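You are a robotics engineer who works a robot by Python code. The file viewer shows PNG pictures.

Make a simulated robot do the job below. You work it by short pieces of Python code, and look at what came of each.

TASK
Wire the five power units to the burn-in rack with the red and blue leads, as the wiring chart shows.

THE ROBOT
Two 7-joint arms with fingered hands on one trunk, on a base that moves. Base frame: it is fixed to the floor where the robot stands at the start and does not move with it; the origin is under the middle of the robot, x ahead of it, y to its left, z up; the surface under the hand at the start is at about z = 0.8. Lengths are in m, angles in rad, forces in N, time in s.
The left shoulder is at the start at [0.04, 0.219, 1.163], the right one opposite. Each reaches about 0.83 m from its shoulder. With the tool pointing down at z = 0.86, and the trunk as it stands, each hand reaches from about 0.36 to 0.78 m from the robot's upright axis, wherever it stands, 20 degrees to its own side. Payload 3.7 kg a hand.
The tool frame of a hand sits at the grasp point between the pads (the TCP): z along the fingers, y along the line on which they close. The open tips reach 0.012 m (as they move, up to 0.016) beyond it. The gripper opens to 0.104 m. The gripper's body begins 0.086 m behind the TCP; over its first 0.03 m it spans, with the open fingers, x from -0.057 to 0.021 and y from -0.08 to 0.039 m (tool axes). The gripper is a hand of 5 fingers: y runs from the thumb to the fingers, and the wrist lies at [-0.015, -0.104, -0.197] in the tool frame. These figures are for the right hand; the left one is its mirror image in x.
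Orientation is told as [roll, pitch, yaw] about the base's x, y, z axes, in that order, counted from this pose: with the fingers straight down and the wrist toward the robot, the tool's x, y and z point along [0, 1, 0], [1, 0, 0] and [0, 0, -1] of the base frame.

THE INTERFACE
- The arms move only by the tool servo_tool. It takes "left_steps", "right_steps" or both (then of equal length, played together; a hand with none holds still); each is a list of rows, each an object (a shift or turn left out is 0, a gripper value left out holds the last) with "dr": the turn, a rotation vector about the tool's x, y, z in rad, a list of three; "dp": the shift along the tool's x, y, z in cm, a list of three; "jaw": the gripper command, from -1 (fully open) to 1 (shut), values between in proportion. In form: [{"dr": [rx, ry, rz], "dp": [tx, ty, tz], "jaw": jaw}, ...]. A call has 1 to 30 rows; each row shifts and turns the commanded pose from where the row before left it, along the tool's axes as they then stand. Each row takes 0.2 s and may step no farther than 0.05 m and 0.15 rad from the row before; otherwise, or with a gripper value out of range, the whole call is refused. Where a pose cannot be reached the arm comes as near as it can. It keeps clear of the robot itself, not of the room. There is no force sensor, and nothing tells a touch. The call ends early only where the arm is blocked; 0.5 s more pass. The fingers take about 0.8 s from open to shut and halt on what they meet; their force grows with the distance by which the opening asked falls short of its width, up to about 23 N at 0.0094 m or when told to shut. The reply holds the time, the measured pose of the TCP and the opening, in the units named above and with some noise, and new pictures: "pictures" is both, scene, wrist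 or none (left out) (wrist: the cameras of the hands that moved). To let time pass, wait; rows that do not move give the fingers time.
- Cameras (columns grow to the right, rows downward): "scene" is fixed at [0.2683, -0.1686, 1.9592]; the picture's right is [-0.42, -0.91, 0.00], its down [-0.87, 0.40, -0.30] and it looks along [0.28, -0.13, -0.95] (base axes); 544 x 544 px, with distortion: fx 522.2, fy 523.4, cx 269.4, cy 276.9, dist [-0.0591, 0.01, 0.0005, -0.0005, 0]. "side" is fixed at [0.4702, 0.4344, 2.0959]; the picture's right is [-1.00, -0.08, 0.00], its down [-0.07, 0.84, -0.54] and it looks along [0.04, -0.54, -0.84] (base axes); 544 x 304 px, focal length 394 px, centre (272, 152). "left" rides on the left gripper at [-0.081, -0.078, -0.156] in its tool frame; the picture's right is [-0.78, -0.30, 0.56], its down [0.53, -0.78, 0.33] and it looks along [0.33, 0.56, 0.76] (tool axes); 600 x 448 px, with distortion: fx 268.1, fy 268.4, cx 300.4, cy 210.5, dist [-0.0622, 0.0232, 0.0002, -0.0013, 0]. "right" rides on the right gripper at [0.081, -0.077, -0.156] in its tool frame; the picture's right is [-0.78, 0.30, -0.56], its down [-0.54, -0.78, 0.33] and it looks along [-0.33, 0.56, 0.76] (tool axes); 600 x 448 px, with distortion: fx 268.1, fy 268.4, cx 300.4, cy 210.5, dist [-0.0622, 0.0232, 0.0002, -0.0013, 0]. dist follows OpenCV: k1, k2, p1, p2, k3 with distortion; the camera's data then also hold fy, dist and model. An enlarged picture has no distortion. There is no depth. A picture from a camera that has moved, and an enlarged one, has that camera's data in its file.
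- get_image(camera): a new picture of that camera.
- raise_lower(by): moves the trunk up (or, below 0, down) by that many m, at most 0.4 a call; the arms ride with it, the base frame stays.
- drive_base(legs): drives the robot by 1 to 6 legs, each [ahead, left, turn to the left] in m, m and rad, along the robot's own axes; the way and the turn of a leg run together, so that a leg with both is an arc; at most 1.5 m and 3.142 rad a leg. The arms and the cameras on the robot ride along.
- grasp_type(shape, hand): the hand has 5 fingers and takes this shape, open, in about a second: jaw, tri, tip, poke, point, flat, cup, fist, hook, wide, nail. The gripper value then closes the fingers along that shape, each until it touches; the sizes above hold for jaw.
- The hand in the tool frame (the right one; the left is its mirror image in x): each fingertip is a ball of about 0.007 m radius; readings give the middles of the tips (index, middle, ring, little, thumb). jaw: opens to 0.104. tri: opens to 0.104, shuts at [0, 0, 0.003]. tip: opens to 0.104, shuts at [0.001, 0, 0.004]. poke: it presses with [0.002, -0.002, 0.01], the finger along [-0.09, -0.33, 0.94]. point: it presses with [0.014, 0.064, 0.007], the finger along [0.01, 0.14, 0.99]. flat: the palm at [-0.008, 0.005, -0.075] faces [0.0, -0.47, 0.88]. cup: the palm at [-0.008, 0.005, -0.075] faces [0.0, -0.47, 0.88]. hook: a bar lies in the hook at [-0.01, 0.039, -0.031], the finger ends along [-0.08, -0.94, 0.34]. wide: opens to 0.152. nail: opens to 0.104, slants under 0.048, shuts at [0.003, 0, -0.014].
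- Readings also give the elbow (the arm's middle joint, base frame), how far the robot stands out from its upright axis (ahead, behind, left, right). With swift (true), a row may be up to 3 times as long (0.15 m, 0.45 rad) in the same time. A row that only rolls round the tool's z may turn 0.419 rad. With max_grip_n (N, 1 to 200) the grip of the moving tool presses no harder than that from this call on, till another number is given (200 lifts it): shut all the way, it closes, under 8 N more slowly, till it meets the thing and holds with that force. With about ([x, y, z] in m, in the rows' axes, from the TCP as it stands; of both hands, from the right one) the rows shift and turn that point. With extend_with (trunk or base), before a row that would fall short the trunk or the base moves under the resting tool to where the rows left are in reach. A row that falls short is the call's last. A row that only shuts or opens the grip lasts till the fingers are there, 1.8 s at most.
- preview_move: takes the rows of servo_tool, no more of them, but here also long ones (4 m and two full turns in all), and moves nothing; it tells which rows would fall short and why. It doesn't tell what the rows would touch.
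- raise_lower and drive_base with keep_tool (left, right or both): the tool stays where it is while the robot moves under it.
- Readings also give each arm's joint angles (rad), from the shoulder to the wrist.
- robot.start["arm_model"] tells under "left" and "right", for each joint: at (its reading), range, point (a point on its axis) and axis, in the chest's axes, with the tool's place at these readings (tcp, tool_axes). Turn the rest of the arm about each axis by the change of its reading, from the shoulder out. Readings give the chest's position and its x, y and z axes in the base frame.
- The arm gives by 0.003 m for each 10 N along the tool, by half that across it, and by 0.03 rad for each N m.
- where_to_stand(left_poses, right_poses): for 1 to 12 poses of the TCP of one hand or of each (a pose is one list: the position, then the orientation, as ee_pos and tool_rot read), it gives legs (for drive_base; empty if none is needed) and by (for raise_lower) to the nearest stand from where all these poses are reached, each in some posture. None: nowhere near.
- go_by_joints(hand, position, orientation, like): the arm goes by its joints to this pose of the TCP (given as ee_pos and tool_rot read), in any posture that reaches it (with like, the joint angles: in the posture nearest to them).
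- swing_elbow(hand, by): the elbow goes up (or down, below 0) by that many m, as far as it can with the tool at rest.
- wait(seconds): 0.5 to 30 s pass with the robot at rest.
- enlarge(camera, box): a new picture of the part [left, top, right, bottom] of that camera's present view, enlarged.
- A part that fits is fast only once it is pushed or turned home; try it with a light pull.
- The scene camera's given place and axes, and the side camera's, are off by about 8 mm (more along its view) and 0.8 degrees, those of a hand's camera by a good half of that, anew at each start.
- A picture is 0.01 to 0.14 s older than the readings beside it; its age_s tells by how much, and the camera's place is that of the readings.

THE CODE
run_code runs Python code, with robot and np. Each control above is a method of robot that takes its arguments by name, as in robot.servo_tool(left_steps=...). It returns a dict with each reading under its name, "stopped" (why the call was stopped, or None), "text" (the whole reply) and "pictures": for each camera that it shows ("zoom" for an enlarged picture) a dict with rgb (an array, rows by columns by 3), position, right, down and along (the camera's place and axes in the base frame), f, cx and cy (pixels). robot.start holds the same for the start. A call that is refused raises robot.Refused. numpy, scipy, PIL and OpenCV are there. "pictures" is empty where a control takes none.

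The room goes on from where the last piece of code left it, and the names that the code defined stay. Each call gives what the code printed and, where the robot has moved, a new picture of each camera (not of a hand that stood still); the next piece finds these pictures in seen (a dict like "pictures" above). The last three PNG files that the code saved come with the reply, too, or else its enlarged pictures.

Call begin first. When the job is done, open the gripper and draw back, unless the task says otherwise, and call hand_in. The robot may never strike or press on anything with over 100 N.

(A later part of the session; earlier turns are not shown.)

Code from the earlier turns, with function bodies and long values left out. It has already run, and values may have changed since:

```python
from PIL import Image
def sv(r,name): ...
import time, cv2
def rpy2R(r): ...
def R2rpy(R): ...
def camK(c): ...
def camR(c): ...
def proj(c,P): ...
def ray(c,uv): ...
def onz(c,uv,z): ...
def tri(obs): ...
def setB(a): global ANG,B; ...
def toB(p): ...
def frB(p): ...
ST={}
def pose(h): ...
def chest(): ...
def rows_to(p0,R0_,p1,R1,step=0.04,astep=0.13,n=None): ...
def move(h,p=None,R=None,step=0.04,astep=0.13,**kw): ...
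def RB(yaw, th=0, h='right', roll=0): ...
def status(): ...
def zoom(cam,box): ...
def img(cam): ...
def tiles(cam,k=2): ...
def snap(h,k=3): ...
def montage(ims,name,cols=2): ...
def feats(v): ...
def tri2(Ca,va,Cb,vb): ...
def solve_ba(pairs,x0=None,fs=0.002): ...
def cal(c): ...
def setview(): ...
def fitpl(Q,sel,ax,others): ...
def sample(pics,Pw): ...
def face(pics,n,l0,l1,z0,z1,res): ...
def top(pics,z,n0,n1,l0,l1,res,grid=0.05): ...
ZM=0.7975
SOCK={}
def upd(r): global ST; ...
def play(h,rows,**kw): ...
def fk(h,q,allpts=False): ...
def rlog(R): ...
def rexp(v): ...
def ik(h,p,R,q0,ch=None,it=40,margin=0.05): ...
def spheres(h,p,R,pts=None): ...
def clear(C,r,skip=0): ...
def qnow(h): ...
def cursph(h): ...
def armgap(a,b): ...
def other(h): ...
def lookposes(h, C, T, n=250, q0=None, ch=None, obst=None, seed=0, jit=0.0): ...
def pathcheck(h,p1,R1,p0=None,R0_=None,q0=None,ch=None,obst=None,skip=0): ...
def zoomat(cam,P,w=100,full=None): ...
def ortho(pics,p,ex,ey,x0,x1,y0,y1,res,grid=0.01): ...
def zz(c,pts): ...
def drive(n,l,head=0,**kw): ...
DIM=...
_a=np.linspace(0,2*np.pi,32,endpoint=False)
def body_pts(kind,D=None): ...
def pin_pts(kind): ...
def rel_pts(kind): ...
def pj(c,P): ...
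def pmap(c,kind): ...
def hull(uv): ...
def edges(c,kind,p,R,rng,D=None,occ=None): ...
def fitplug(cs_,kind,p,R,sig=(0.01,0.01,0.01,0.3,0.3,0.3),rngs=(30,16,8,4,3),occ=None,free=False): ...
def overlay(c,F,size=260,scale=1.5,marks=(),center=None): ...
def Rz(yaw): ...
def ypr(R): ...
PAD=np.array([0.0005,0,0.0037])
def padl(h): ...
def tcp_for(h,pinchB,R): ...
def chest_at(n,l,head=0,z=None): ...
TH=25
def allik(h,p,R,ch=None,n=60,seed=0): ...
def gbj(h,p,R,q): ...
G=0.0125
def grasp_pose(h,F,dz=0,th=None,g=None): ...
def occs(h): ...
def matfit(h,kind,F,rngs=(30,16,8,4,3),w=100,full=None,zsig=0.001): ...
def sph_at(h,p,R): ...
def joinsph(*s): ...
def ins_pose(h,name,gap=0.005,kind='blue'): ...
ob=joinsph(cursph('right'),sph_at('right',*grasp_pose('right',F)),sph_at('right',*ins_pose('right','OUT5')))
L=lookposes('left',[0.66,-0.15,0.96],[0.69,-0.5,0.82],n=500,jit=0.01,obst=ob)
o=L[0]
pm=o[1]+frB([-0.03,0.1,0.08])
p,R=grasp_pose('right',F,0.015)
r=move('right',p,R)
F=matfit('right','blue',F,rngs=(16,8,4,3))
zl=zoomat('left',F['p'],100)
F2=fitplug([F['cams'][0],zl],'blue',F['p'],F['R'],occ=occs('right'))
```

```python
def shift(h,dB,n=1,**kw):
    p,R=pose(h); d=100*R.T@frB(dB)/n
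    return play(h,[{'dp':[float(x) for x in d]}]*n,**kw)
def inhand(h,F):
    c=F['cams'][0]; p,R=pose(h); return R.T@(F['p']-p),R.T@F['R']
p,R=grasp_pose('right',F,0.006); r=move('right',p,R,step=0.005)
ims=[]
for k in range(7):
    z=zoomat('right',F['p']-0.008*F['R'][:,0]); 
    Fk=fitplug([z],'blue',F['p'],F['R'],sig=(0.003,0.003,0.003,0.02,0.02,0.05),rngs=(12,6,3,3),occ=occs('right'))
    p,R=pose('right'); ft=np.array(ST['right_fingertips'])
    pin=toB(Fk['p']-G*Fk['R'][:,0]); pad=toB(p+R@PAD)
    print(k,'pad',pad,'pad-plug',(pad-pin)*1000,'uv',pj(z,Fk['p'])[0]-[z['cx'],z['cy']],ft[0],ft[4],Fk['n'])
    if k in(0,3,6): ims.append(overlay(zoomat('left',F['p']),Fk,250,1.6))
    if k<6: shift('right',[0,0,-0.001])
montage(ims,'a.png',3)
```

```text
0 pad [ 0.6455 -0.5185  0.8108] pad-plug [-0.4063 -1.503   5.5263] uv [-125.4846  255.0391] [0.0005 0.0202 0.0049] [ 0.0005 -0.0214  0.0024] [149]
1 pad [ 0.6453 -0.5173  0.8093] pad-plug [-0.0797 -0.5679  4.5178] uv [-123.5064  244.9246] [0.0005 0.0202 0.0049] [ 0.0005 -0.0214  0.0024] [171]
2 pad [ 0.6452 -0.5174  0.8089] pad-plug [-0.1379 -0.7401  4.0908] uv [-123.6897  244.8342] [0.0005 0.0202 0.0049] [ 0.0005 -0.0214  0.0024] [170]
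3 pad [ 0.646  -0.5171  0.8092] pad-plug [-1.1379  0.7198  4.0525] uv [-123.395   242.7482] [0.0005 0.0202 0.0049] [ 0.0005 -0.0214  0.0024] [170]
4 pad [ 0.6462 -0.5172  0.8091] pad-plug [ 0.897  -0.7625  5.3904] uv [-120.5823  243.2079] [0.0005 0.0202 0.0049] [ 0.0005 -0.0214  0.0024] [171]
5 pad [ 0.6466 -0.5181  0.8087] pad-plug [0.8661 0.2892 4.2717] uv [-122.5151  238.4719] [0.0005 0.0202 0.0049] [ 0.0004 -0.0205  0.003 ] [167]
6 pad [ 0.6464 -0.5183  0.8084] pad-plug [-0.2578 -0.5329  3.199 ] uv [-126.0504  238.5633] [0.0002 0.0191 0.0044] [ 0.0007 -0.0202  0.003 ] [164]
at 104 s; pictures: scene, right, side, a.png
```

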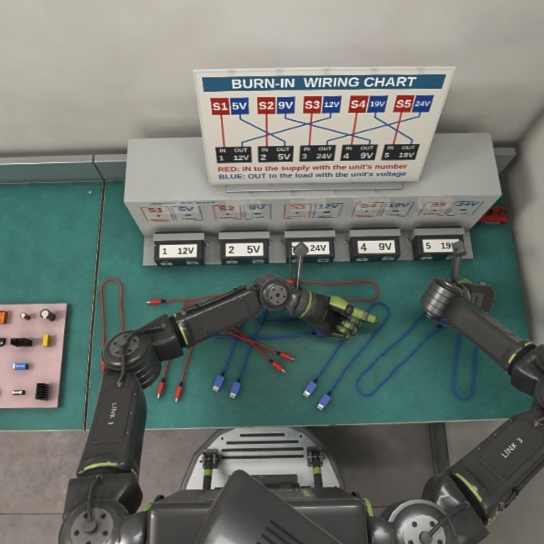

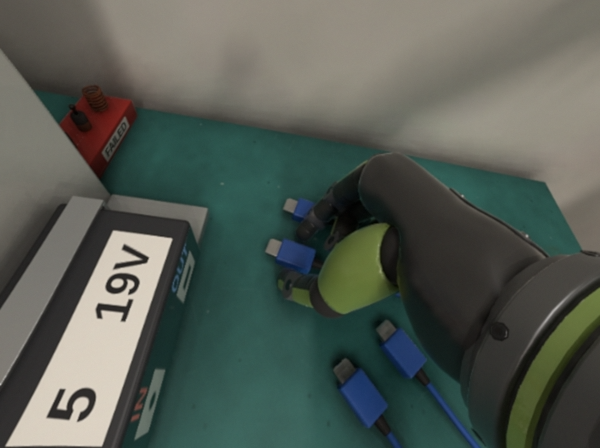

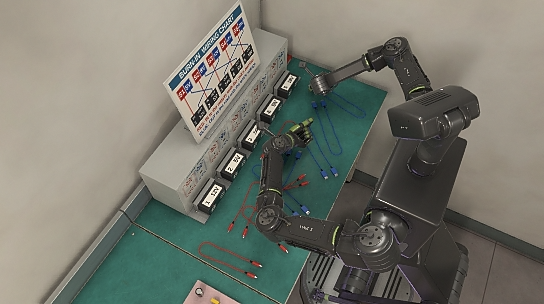

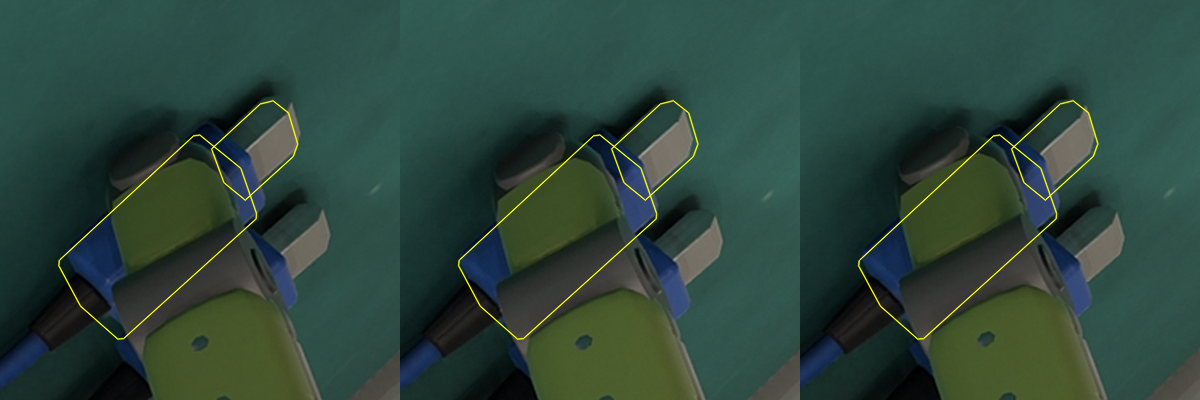

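```python
ZM=0.800
shift('right',[0,0,0.001])
def jaw(h,j,**kw): return upd(robot.servo_tool(**{h+'_steps':[{'jaw':float(j)}]},**kw))
def tips(h): 
    ft=np.array(ST[h+'_fingertips']); return 'gap %.4f idx %s th %s'%(ST[h+'_finger_gap'],ft[0],ft[4])
jaw('right',1,max_grip_n=12); print(tips('right'))
a=zoomat('right',F['p']-0.008*F['R'][:,0]); b=zoomat('left',F['p'])
shift('right',[0,0,0.02],n=4); print(tips('right'))
a2=zoomat('right',F['p']-0.008*F['R'][:,0]+[0,0,0.02]); b2=zoomat('left',F['p']+[0,0,0.02])
montage([a['rgb'],b['rgb'],a2['rgb'],b2['rgb']],'a.png')
```

```text
gap 0.0105 idx [-0.0001  0.0142  0.0053] th [ 0.0004 -0.0156  0.0028]
gap 0.0106 idx [-0.0002  0.0128  0.0047] th [ 0.0004 -0.0154  0.0029]
at 107 s; pictures: scene, right, side, a.png
```

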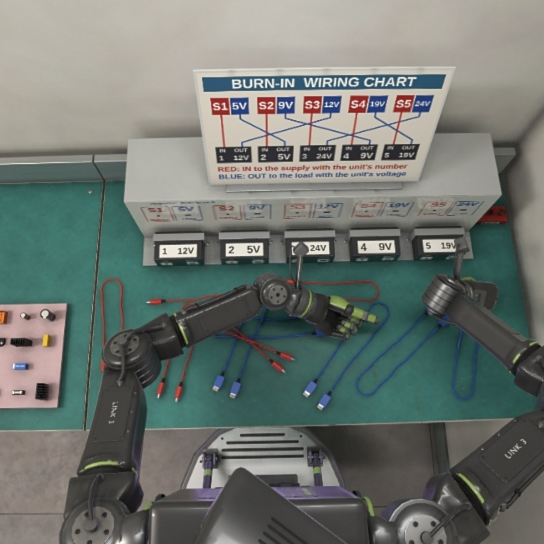

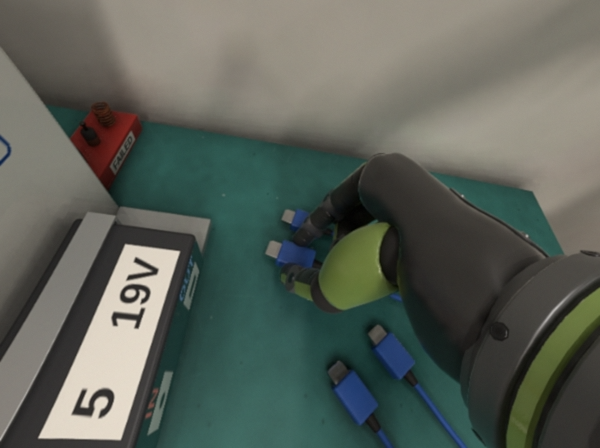

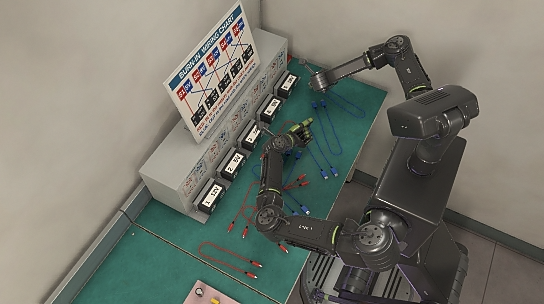

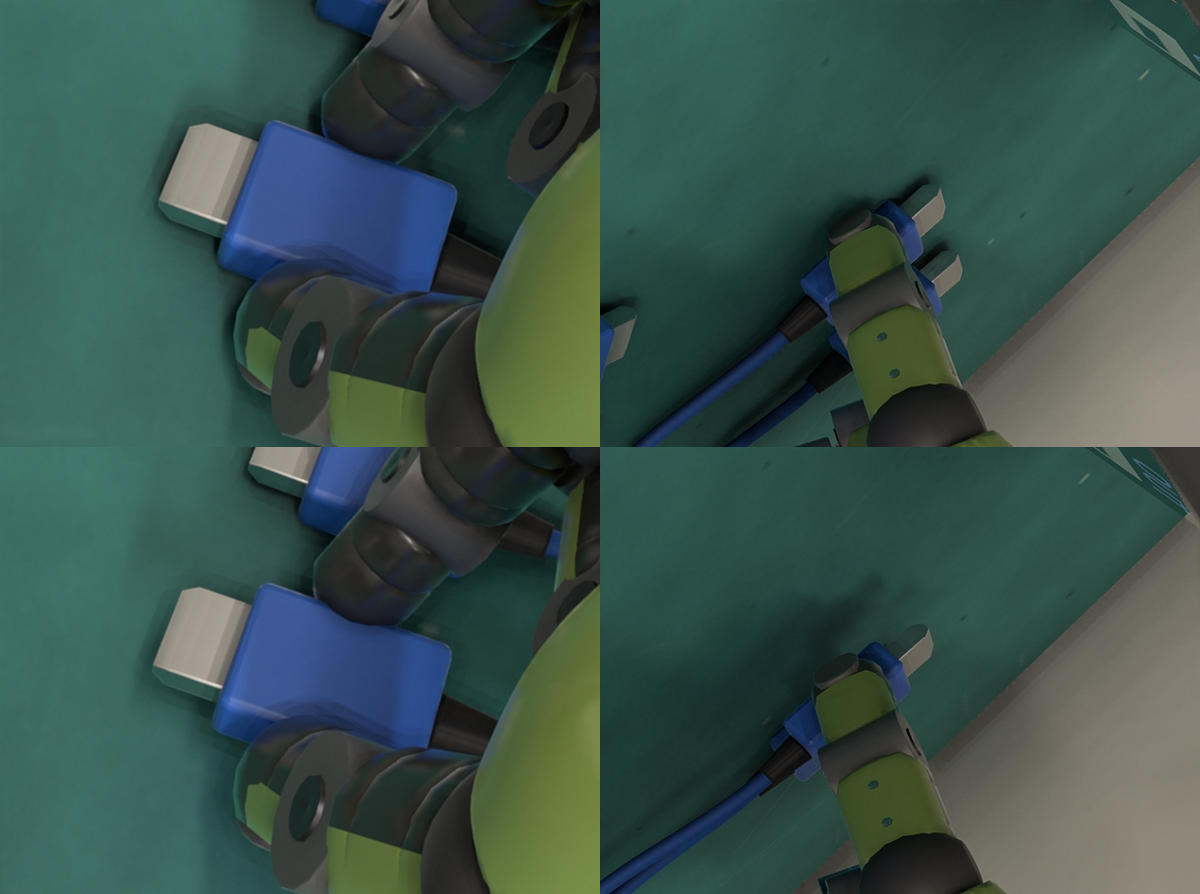

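```python
def handfit(h,kind,ph,Rh,rngs=(24,12,6,3,3),sig=(0.003,0.003,0.003,0.3,0.3,0.3),z=None):
    p,R=pose(h); P=p+R@ph; RR=R@Rh
    z=z or zoomat(h,P-0.008*RR[:,0])
    F=fitplug([z],kind,P,RR,sig=sig,rngs=rngs,occ=occs(h))
    return F
def report(h,F):
    p,R=pose(h); ft=np.array(ST[h+'_fingertips']); a=[(p+R@ft[i]-F['p'])@F['R']*1000 for i in(0,4)]
    print('plug',toB(F['p']),'ypr',ypr(F['R']),'n',F['n'],F['med'],'idx in plug',a[0].round(1),'thumb',a[1].round(1),'gap',ST[h+'_finger_gap'])
p,R=pose('right'); ph=R.T@(F['p']+[0,0,0.0195]-p); Rh=R.T@F['R']
for k in range(3):
    H=handfit('right','blue',ph,Rh); report('right',H); ph,Rh=inhand('right',H)
    if k==0: ims=[overlay(H['cams'][0],H,400,1.2)]
    if k<2: upd(robot.wait(seconds=3))
ims+=[overlay(H['cams'][0],H,400,1.2),overlay(zoomat('left',H['p']),H,240,2)]
montage(ims,'a.png',3); print(H['sd'])
```

```text
plug [ 0.6586 -0.5214  0.8211] ypr [-12.9   0.8  -5.3] n [99] [0.15] idx in plug [-12.7 -12.5   1.3] thumb [-12.4  15.5   5.7] gap 0.0106
plug [ 0.659  -0.5217  0.8215] ypr [-15.5   0.7  -5.6] n [104] [0.15] idx in plug [-12.6 -12.6   1.2] thumb [-13.6  16.2   6.2] gap 0.0106
plug [ 0.6589 -0.5215  0.8215] ypr [-14.4   0.6  -5.3] n [103] [0.11] idx in plug [-12.7 -12.6   1.4] thumb [-13.1  16.2   6.2] gap 0.0105
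[0.     0.0002 0.0005 0.029  0.0144 0.0051]
at 113 s; pictures: scene, side, a.png
```

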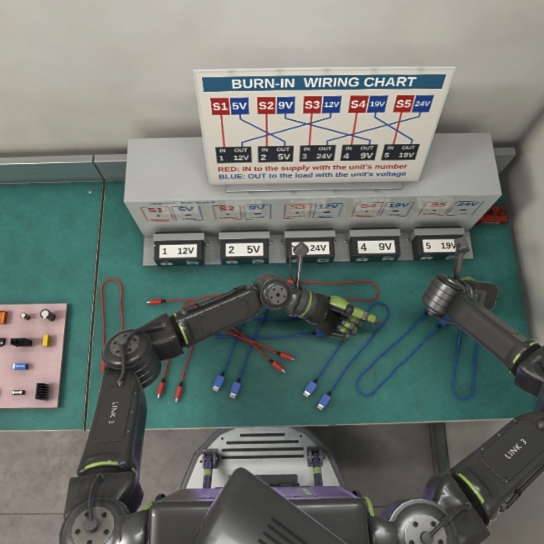

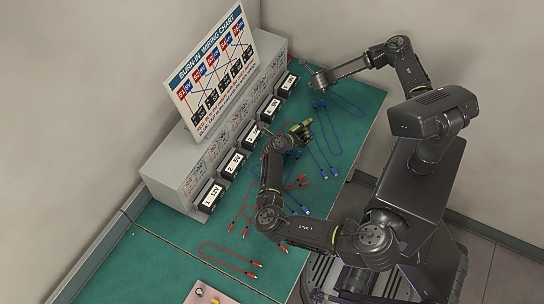

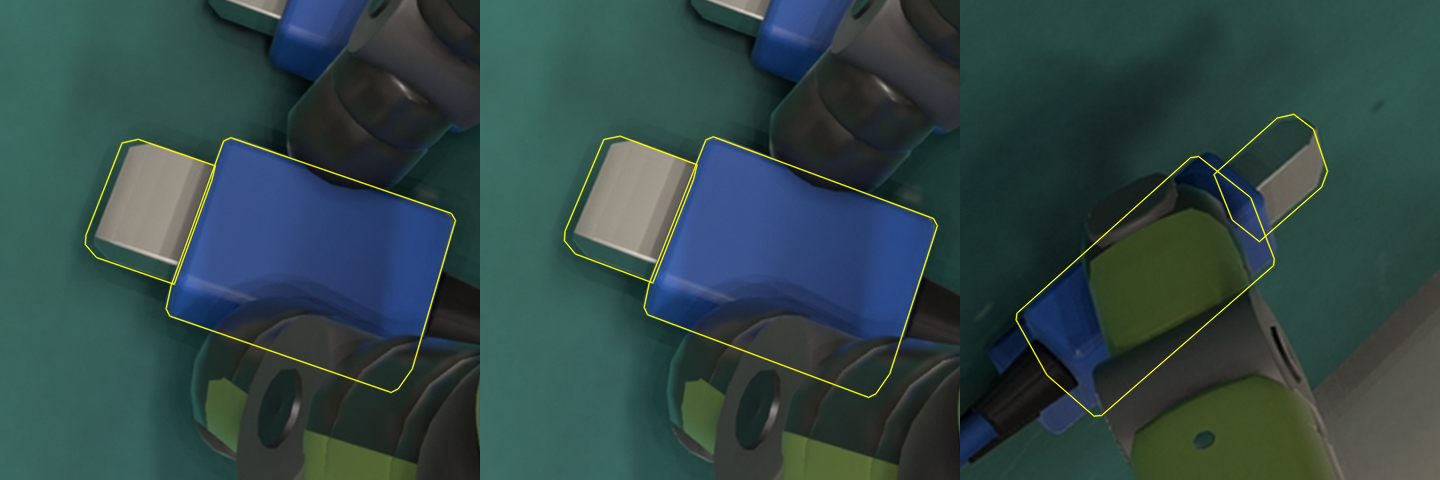

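```python
DIM['blue'].update(pl=0.0093,pw=0.0058)
def aim(h,name,kind,ph,Rh,gap):
    # tool pose that puts the plug level, its tip 'gap' before the socket
    if kind=='red':
        R=RB(0,TH,h); d=R@Rh[:,0]; ax=np.cross(d,B[:,0]); R=rexp(ax/max(np.linalg.norm(ax),1e-9)*np.arcsin(np.linalg.norm(ax)))@R
    else: R=B@Rh.T
    return frB(SOCK[name]-[gap+DIM[kind]['pl'],0,0])-R@ph,R
p,R=aim('right','OUT5','blue',ph,Rh,0.008)
print(pathcheck('right',p,R,skip=2))
move('right',p-frB([0.015,0,0]),R,step=0.015); move('right',p,R,step=0.01)
T=frB(SOCK['OUT5']-[0.012,0,0])
zr=zoomat('right',T); zl=zoomat('left',T)
H=handfit('right','blue',ph,Rh,z=zr); report('right',H)
def sockimg(c,name,res=0.0001,w=0.018,hh=0.014):
    s=SOCK[name]; return face([c],s[0],s[1]+w,s[1]-w,s[2]-hh,s[2]+hh,res)
montage([zr['rgb'],zl['rgb'],sockimg(zr,'OUT5'),sockimg(zl,'OUT5')],'a.png')
```

```text
((np.float64(0.02722985613998751), 'units'), np.float64(0.08844878644820818), np.float64(2.3392727425716456e-05), array([ 1.4865,  1.0645, -1.962 ,  1.6002, -2.3817,  1.2041, -0.5392]))
plug [ 0.6944 -0.4864  0.8267] ypr [-0.3 -0.3 -1. ] n [102] [0.14] idx in plug [-12.9 -13.3   1.8] thumb [-13.5  15.5   7.3] gap 0.0105
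at 115 s; pictures: scene, right, side, a.png
```

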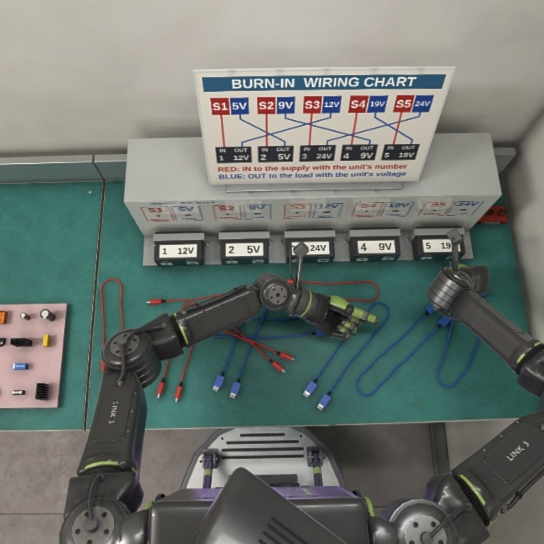

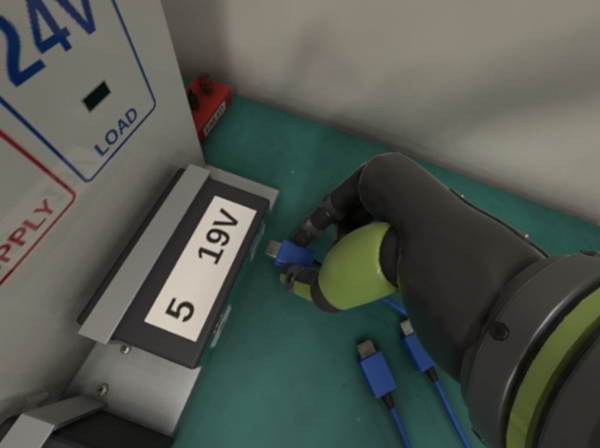

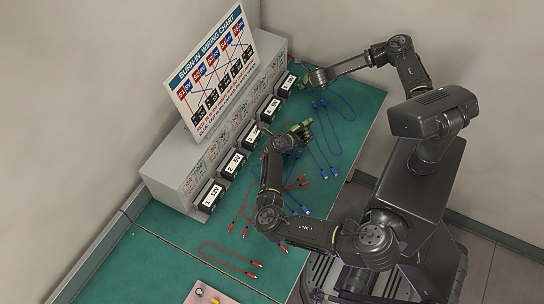

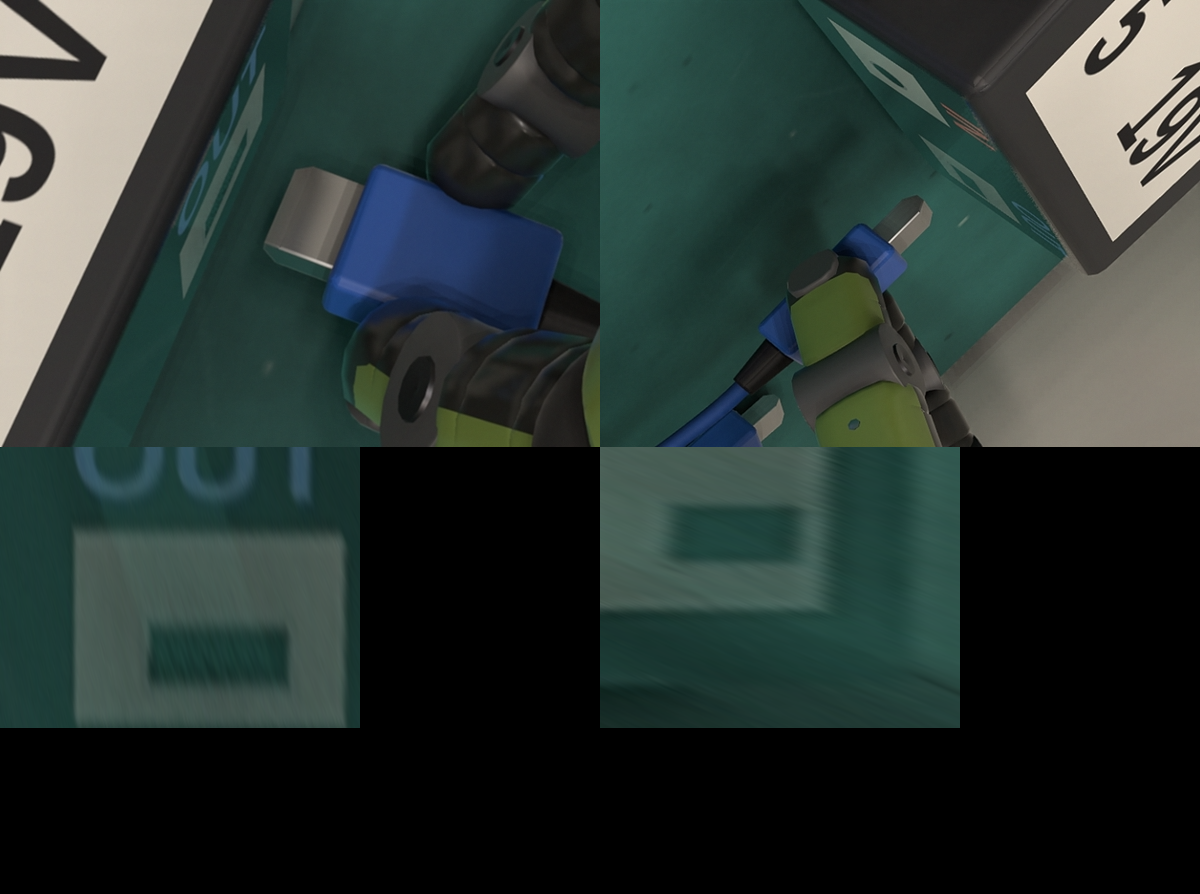

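```python
def kind_of(name): return 'red' if name[0] in 'SI' else 'blue'
def findsock(c,name,res=0.0002,w=0.026,hh=0.024):
    s=SOCK[name]; im=face([c],s[0],s[1]+w,s[1]-w,s[2]-hh,s[2]+hh,res)
    g=im[...,0].astype(np.float32); valid=(im.sum(2)>0)
    y,x=np.mgrid[-25:26,-45:46]*res
    d=np.hypot(x,y)-0.0035 if kind_of(name)=='red' else np.maximum(np.abs(x)-0.007,np.abs(y)-0.003)
    inn=((d<0)&(d>-0.0015)).astype(np.float32); out=((d>0)&(d<0.0015)).astype(np.float32)
    lg=np.log(g+10); sc_=cv2.filter2D(lg,-1,out/out.sum()-inn/inn.sum())
    ker=out/out.sum(); m=cv2.filter2D(lg,-1,ker); sdo=np.sqrt(np.maximum(cv2.filter2D(lg*lg,-1,ker)-m*m,0))
    tot=sc_-0.7*sdo; tot[cv2.erode(valid.astype(np.uint8),np.ones((51,91),np.uint8),borderValue=0)==0]=-9
    v,u=np.unravel_index(tot.argmax(),tot.shape)
    wv=sc_[v-5:v+6,u-5:u+6]; wv=np.maximum(wv-0.9*wv.max(),0); yy,xx=np.mgrid[-5:6,-5:6]
    u=u+(wv*xx).sum()/wv.sum(); v=v+(wv*yy).sum()/wv.sum()
    return frB([s[0],s[1]+w-u*res,s[2]+hh-v*res]),float(tot.max())
def anchor(c,name):
    P,sc_=findsock(c,name); v=P-c['position']; v/=np.linalg.norm(v); d=frB(SOCK[name])-P; d-=v*(d@v)
    c=dict(c); c['position']=c['position']+d; c['shift']=d; c['score']=sc_; return c
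def sock_outline(name):
    s=SOCK[name]
    if kind_of(name)=='red': return frB(s+np.c_[0*_a,0.0035*np.cos(_a),0.0035*np.sin(_a)])
    return frB(s+np.array([[0,.007,.003],[0,.007,-.003],[0,-.007,-.003],[0,-.007,.003]]))
HOLD={}
def measure(h,name,rngs=(20,10,5,3,3),shifts=None,save='a.png',helper=True):
    kind=kind_of(name); p,R=pose(h); ph,Rh=HOLD[h]; P=p+R@ph; RR=R@Rh
    T=(frB(SOCK[name])+P-0.015*RR[:,0])/2
    cs_=[zoomat(h,T)]+([zoomat(other(h),T)] if helper else [])
    if shifts is None: cs_=[anchor(c,name) for c in cs_]
    else: cs_=[dict(c,position=pp,Rm=Rm,right=Rm[:,0],down=Rm[:,1],along=Rm[:,2],shift=pp-c['position'],score=0) if pp is not None else dict(c,shift=np.zeros(3),score=0) for c,(pp,Rm) in zip(cs_,shifts)]
    d0=cs_[0]['shift']; oc=[(q+d0,r) for q,r in occs(h)]
    F=fitplug(cs_[:1],kind,P+d0,RR,sig=(0.002,0.002,0.002,0.1,0.1,0.2),rngs=rngs,occ=oc)
    if helper: F=fitplug(cs_,kind,F['p'],F['R'],sig=(0.004,0.004,0.004,0.1,0.2,0.2),rngs=(12,6,3,3),occ=oc)
    tip=toB(F['p']+DIM[kind]['pl']*F['R'][:,0])-SOCK[name]; F['tip']=tip; F['d0']=d0
    HOLD[h]=(R.T@(F['p']-d0-p),R.T@F['R'])
    print(name,'tip off mm',(tip*1000).round(2),'ypr',ypr(F['R']),'n',F['n'],F['med'],'shifts',[(toB(c['shift'])*1000).round(1) for c in cs_],[round(c['score'],2) for c in cs_],'ph',(HOLD[h][0]*1000).round(1))
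    if save:
        ax=frB(SOCK[name]+np.array([[0,0,0],[-0.04,0,0]]))
        montage([overlay(c,F,sz,420/sz,marks=[sock_outline(name),ax],center=T) for c,sz in zip(cs_,(400,250))],save)
    return F
HOLD['right']=(ph,Rh)
M=measure('right','OUT5'); print(M['sd'])
M=measure('right','OUT5')
```

```text
OUT5 tip off mm [-6.94 -0.35 -3.71] ypr [-0.1 -0.7  6.3] n [87, 54] [0.36, 0.27] shifts [array([ 1. ,  1.4, -0.3]), array([-0.5,  1.1, -3. ])] [0.53, 0.44] ph [ 9.1  1.2 15.7]
[0.     0.0001 0.0001 0.0106 0.0072 0.0041]
OUT5 tip off mm [-6.93 -0.37 -3.71] ypr [-0.1 -0.7  6.3] n [89, 54] [0.32, 0.24] shifts [array([ 1. ,  1.4, -0.3]), array([-0.5,  1.1, -3. ])] [0.53, 0.45] ph [ 9.1  1.2 15.8]
at 115 s; pictures: a.png
```

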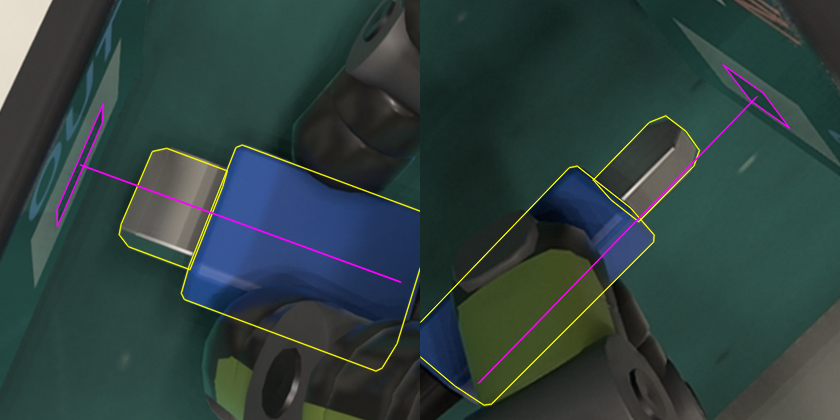

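```python
def correct(h,name,M,gap,rot=True,gain=1.0):
    kind=kind_of(name); p,R=pose(h); tipw=M['p']+DIM[kind]['pl']*M['R'][:,0]
    if not rot: rv=np.zeros(3)
    elif kind=='red': rv=np.cross(M['R'][:,0],B[:,0])
    else: rv=rlog(B@M['R'].T)
    Q=rexp(rv); t_own=tipw-M['d0']; d=frB(SOCK[name]-[gap,0,0])-tipw
    p1=t_own+gain*d+Q@(p-t_own)
    return move(h,p1,Q@R,step=0.004,astep=0.04)
correct('right','OUT5',M,0.004); M=measure('right','OUT5',save='a.png')
correct('right','OUT5',M,0.002); M=measure('right','OUT5',save='b.png')
```

```text
OUT5 tip off mm [-4.69  0.65  0.59] ypr [-0.  -0.3 -0.1] n [89, 57] [0.23, 0.34] shifts [array([-0.6,  2.1, -1. ]), array([-0.7,  1.1, -2.9])] [0.34, 0.41] ph [ 9.9  1.  15.1]
OUT5 tip off mm [-1.53  0.32 -0.43] ypr [ 0.1  0.4 -0.1] n [91, 55] [0.35, 0.31] shifts [array([-0.4,  0.8, -0.4]), array([-0.6,  1.1, -2.9])] [0.26, 0.43] ph [ 9.2  0.6 15. ]
at 117 s; pictures: scene, right, side, a.png, b.png
```

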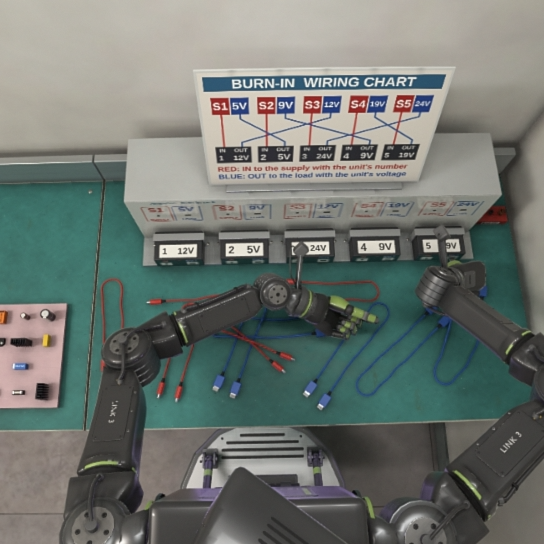

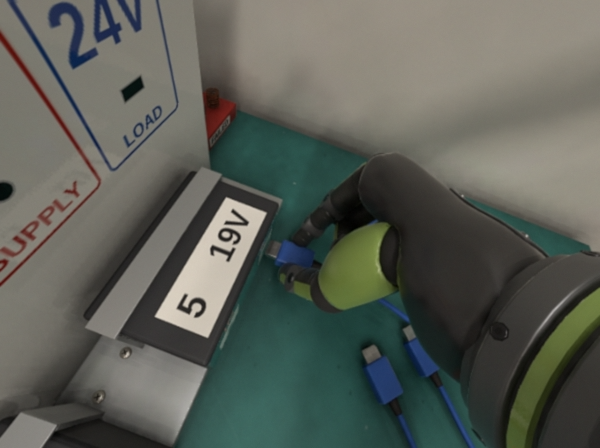

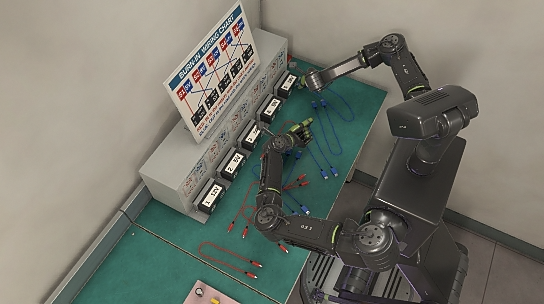

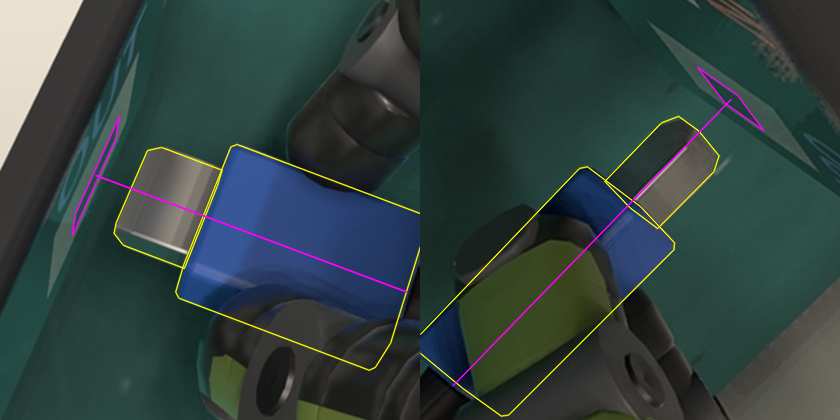

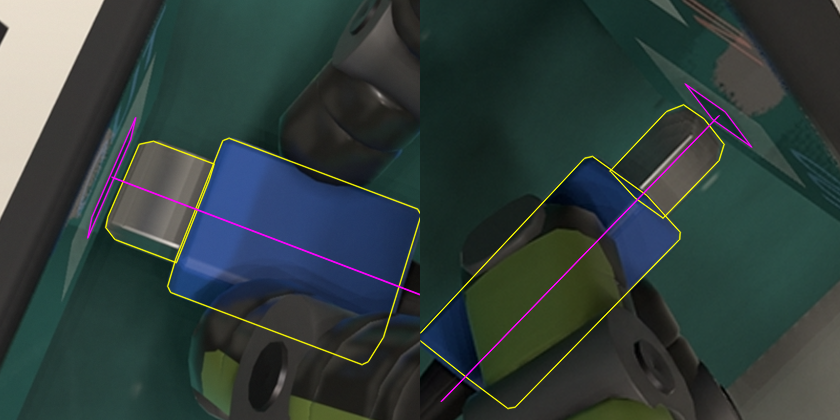

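```python
def track(h,name,M,pred=0.0,quiet=False):
    kind=kind_of(name); ph,Rh=HOLD[h]
    Hh=handfit(h,kind,ph,Rh,rngs=(20,10,5,3),sig=(0.003,0.0005,0.0005,0.03,0.1,0.1)); ph2,Rh2=inhand(h,Hh)
    slip=Rh.T@(ph2-ph)*1000; rot=np.degrees(rlog(Rh.T@Rh2))
    c0=M['cams'][1]; z=zoomat(other(h),frB(SOCK[name]-[0.012,0,0]))
    z=dict(z,position=c0['position'],right=c0['right'],down=c0['down'],along=c0['along']); z.pop('Rm',None)
    P=M.get('pnow',M['p'])+frB([pred,0,0])
    F=fitplug([z],kind,P,M['R'],sig=(0.003,0.0005,0.002,0.03,0.15,0.02),rngs=(20,10,5,3),occ=[(q+M['d0'],r) for q,r in occs(h)])
    M['pnow']=F['p']; sh=(toB(F['p'])-SOCK[name])*1000
    if not quiet: print('shoulder mm',sh.round(1),'ypr',ypr(F['R']),F['n'],'| slip',slip.round(1),'rot',rot.round(1),Hh['n'],'| tcp',toB(pose(h)[0]),'gap',ST[h+'_finger_gap'])
    return F,Hh
def show2(F,Hh,name,fn='a.png'):
    montage([overlay(Hh['cams'][0],Hh,400,1.05),overlay(F['cams'][0],F,250,1.68,marks=[sock_outline(name)])],fn)
F,Hh=track('right','OUT5',M)
shift('right',[0.003,-0.0002,0.0003]); F,Hh=track('right','OUT5',M,0.003)
shift('right',[0.003,0,0]); F,Hh=track('right','OUT5',M,0.003); show2(F,Hh,'OUT5')
```

```text
shoulder mm [-10.9   0.4  -0.3] ypr [-0.2  0.2  0.3] [56] | slip [-0.1  0.2  0.3] rot [-0.3  0.8 -0.3] [91] | tcp [ 0.6868 -0.4854  0.8373] gap 0.0105
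shoulder mm [-8.8  0.4  0.2] ypr [ 0.2 -0.4  0.2] [59] | slip [ 0.  -0.1  0.7] rot [-0.3  0.5  0.1] [89] | tcp [ 0.6876 -0.4858  0.8376] gap 0.0105
shoulder mm [-7.3  0.5  0. ] ypr [ 1.  -1.7 -0.4] [59] | slip [-0.7  2.  -0.4] rot [-0.2 -1.3  1.2] [96] | tcp [ 0.6904 -0.4872  0.837 ] gap 0.0104
at 118 s; pictures: scene, right, side, a.png
```

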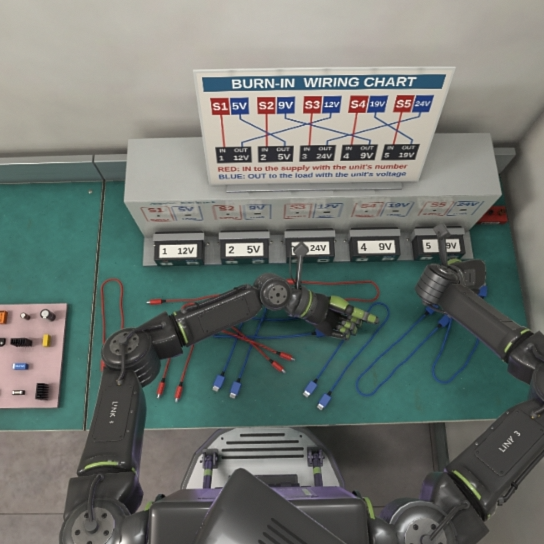

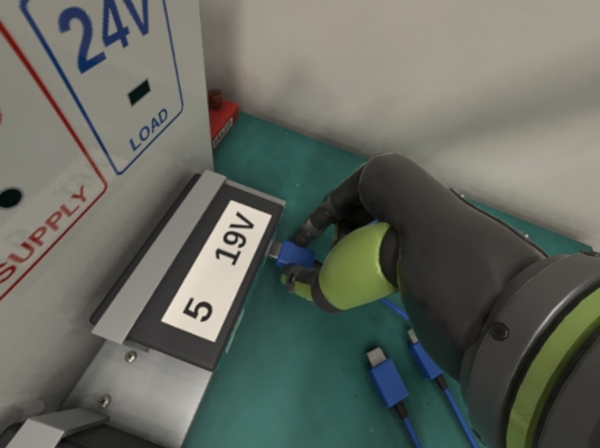

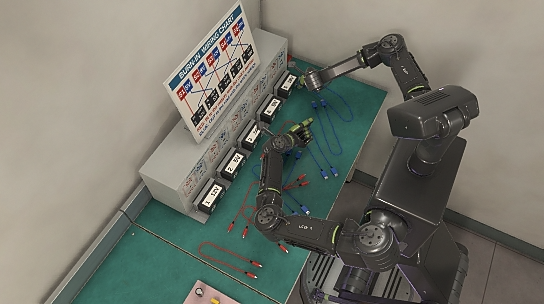

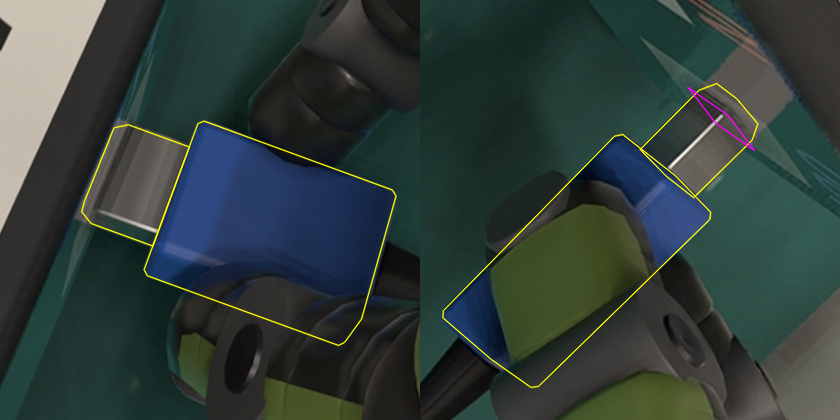

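```python
for k in range(3):
    shift('right',[0.002,0,0]); F,Hh=track('right','OUT5',M,0.0015)
show2(F,Hh,'OUT5'); print(tips('right'))
```

```text
shoulder mm [-6.4  0.5  0.4] ypr [ 1.3  0.8 -0.8] [52] | slip [-0.8  0.2  0.5] rot [-0.2  0.8  2.9] [85] | tcp [ 0.6915 -0.4865  0.8364] gap 0.0121
shoulder mm [-6.3  0.6  0.6] ypr [ 0.7  3.3 -0.2] [52] | slip [-1.9  0.3  0.3] rot [-0.4  1.9  5.1] [83] | tcp [ 0.6926 -0.4873  0.8378] gap 0.0122
shoulder mm [-5.2  0.6  0.5] ypr [ 0.5  3.2 -0.4] [52] | slip [-1.   1.9 -0.5] rot [-0.2  1.4  5.7] [92] | tcp [ 0.693  -0.4875  0.8385] gap 0.0122
gap 0.0122 idx [0.0002 0.0129 0.0042] th [-0.0008 -0.0145  0.0015]
at 120 s; pictures: scene, right, side, a.png
```

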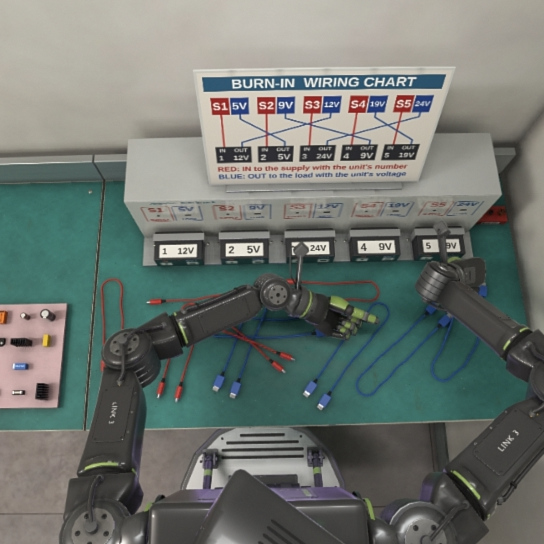

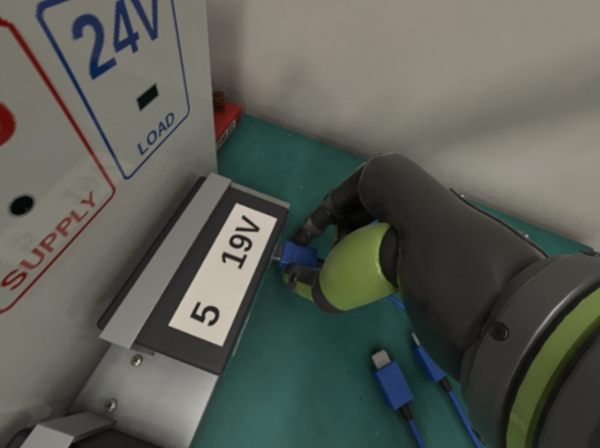

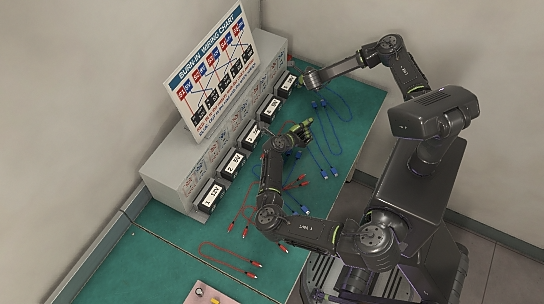

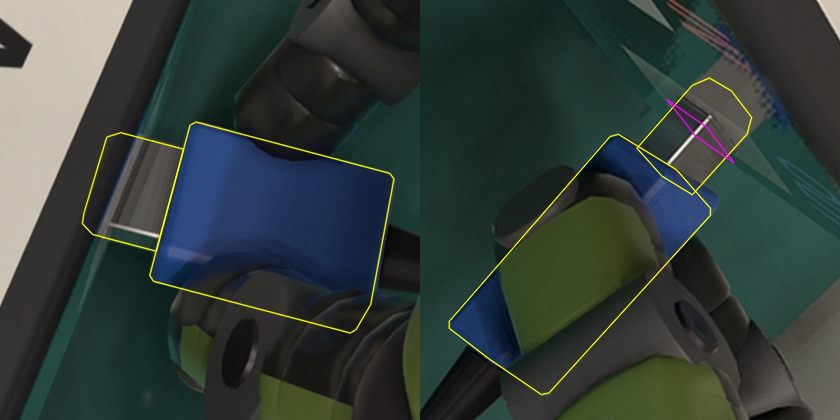

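```python
def hrot(h): 
    return np.degrees(toB(rlog(pose(h)[1]@RB(0,TH,h).T))).round(1)
print('hand rot',hrot('right'),'plug by own cam',ypr(Hh['R']),toB(Hh['p']))
shift('right',[-0.003,0,0]); F,Hh=track('right','OUT5',M,0); print('hand rot',hrot('right'),'plug by own cam',ypr(Hh['R']),toB(Hh['p']))
shift('right',[-0.002,0,0]); F,Hh=track('right','OUT5',M,0); print('hand rot',hrot('right'),'plug by own cam',ypr(Hh['R']),toB(Hh['p']))
show2(F,Hh,'OUT5'); print(tips('right'))
```

```text
hand rot [-1.3  0.9  0.1] plug by own cam [ 5.5  2.  -0.1] [ 0.7065 -0.4864  0.8281]
shoulder mm [-5.3  0.7  0.6] ypr [ 0.9  1.9 -0.1] [51] | slip [-0.6  0.9  0.1] rot [-0.1  1.3  3.1] [86] | tcp [ 0.693  -0.4874  0.8367] gap 0.0126
hand rot [-1.3  0.8  0.2] plug by own cam [ 3.   1.7 -0.2] [ 0.7068 -0.4873  0.8269]
shoulder mm [-5.2  0.7  0.5] ypr [0.2 1.3 0.4] [55] | slip [-0.2  1.3 -0.1] rot [-0.2  1.4  0.6] [89] | tcp [ 0.6928 -0.486   0.8374] gap 0.0127
hand rot [-1.2  0.7  0.3] plug by own cam [ 0.6  1.8 -0.2] [ 0.7072 -0.4854  0.8274]
gap 0.0127 idx [0.0011 0.0122 0.0042] th [ 0.0011 -0.0146  0.0028]
at 121 s; pictures: scene, side, a.png
```

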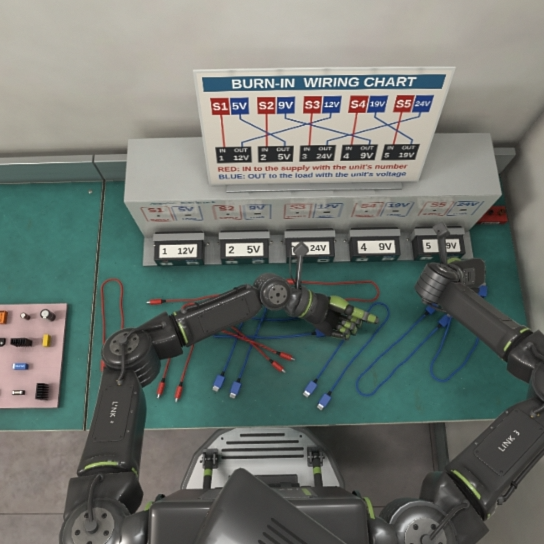

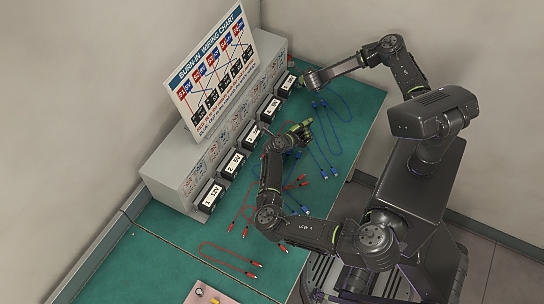

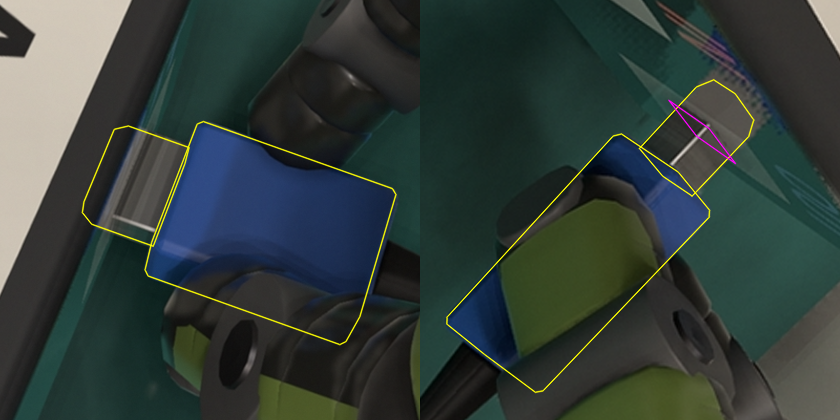

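```python
def nudge(h,dB,rvB_deg=(0,0,0),about=None,n=1,**kw):
    p,R=pose(h); Q=rexp(frB(np.radians(rvB_deg))); a=p+R@padl(h) if about is None else about
    return play(h,rows_to(p,R,a+frB(dB)+Q@(p-a),Q@R,n=n),**kw)
jaw('right',1,max_grip_n=23); F,Hh=track('right','OUT5',M,0); print(tips('right'),ypr(Hh['R']))
for k in range(4):
    y=ypr(Hh['R'])[0]
    nudge('right',[0.002,0.0004,0],[0,0,-0.7*y-1.0]); F,Hh=track('right','OUT5',M,0.001); print('   hand rot',hrot('right'),'plug',ypr(Hh['R']),tips('right'))
show2(F,Hh,'OUT5')
```

```text
shoulder mm [-5.1  0.8  0.5] ypr [0.5 2.2 0.5] [57] | slip [-0.1  1.3 -0.1] rot [-0.2  2.1  1.1] [88] | tcp [ 0.6928 -0.486   0.8376] gap 0.0114
gap 0.0114 idx [0.0011 0.0122 0.0042] th [ 0.0011 -0.0145  0.0035] [ 1.1  2.5 -0.2]
shoulder mm [-4.8  0.8  0.7] ypr [-0.1  3.4  0.8] [57] | slip [0.9 0.  0.6] rot [-0.1  3.6  1.9] [84] | tcp [ 0.693  -0.4856  0.8373] gap 0.0112
   hand rot [-1.2  0.8 -1.7] plug [-0.1  4.1 -0. ] gap 0.0112 idx [0.0011 0.0122 0.0042] th [-0.0004 -0.0146  0.0024]
shoulder mm [-4.2  0.9  0.4] ypr [0.2 3.8 0.4] [58] | slip [-1.   1.1 -0.1] rot [-0.2  3.8  3.3] [86] | tcp [ 0.6931 -0.4862  0.8379] gap 0.0112
   hand rot [-1.1  0.6 -2.7] plug [ 0.4  4.  -0. ] gap 0.0112 idx [0.0011 0.0122 0.0042] th [ 0.0003 -0.0139  0.0018]
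shoulder mm [-4.3  0.9  0.7] ypr [ 1.1  4.  -0.5] [55] | slip [-3.3  0.6  0.1] rot [-0.5  4.2  6.2] [81] | tcp [ 0.6951 -0.486   0.8378] gap 0.0111
   hand rot [-1.1  0.7 -3.7] plug [ 2.2  4.5 -0.2] gap 0.0111 idx [0.0011 0.0122 0.0042] th [-0.002  -0.0134  0.0021]
shoulder mm [-3.3  1.1  0.3] ypr [-0.8  2.4 -0.4] [60] | slip [ 0.9  0.9 -0.3] rot [0.  1.  6.8] [53] | tcp [ 0.6958 -0.4858  0.8375] gap 0.0107
   hand rot [-0.9  0.9 -6.6] plug [-0.1  1.5  0.4] gap 0.0107 idx [0.0011 0.0122 0.0042] th [-0.0017 -0.0139  0.0023]
at 124 s; pictures: scene, right, side, a.png
```

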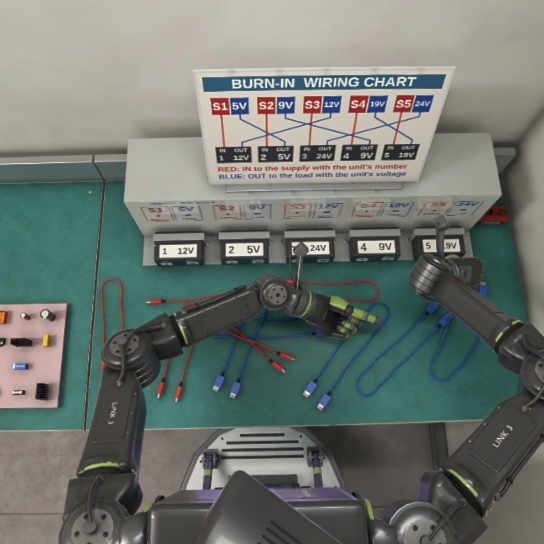

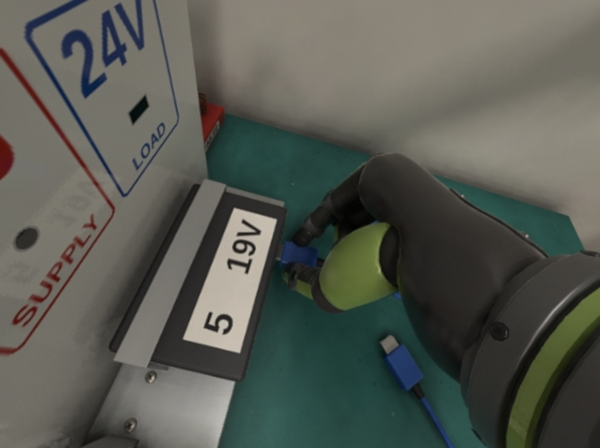

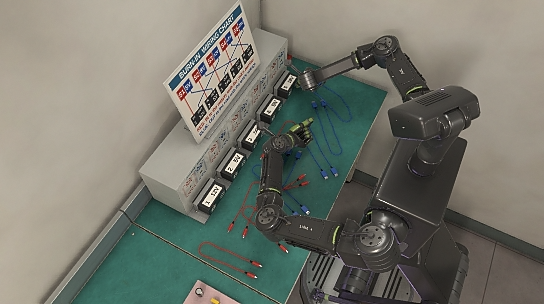

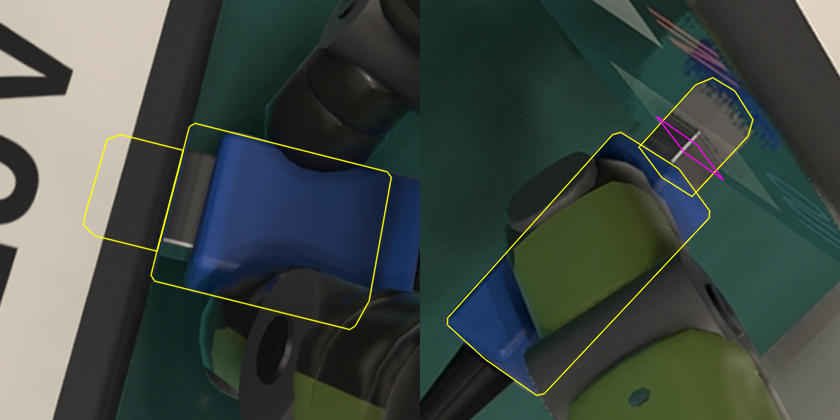

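```python
nudge('right',[-0.006,-0.001,0],[0,0,5],n=2); print(tips('right'),toB(pose('right')[0]),hrot('right'))
jaw('right',0.48); print(tips('right'),toB(pose('right')[0]))
def seated(h,name,M,guess=-0.002,helper=True):
    kind=kind_of(name); P=frB(SOCK[name]+[guess,0,0]); T=frB(SOCK[name]-[0.012,0,0])
    z=zoomat(h,T); Hh=fitplug([z],kind,P,B.copy(),sig=(0.003,0.002,0.001,0.03,0.05,0.1),rngs=(24,12,5,3),occ=occs(h))
    c0=M['cams'][1]; z=zoomat(other(h),T); z=dict(z,position=c0['position'],right=c0['right'],down=c0['down'],along=c0['along']); z.pop('Rm',None)
    F=fitplug([z],kind,P,B.copy(),sig=(0.003,0.0005,0.001,0.03,0.15,0.02),rngs=(20,10,5,3),occ=occs(h)); M['pnow']=F['p']
    p,R=pose(h); HOLD[h]=inhand(h,Hh)
    print('shoulder mm',((toB(F['p'])-SOCK[name])*1000).round(1),ypr(F['R']),F['n'],'| own',((toB(Hh['p'])-SOCK[name])*1000).round(1),ypr(Hh['R']),Hh['n'],'pad-shoulder',(toB(p+R@padl(h)-Hh['p'])*1000).round(1))
    return F,Hh
F,Hh=seated('right','OUT5',M,-0.003); show2(F,Hh,'OUT5')
```

```text
gap 0.0107 idx [0.0011 0.0122 0.0042] th [ 0.0038 -0.0138  0.0033] [ 0.693  -0.4858  0.8375] [-1.4  0.8 -1.3]
gap 0.0255 idx [-0.001   0.0209  0.0029] th [ 0.     -0.0223  0.0029] [ 0.6953 -0.4854  0.8369]
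shoulder mm [-3.9  0.   0.3] [-1.7  2.4  0.8] [47] | own [-3.1  1.   1.9] [-2.5  3.1 -0.5] [178] pad-shoulder [-11.4  -0.8   4.5]
at 126 s; pictures: scene, right, side, a.png
```

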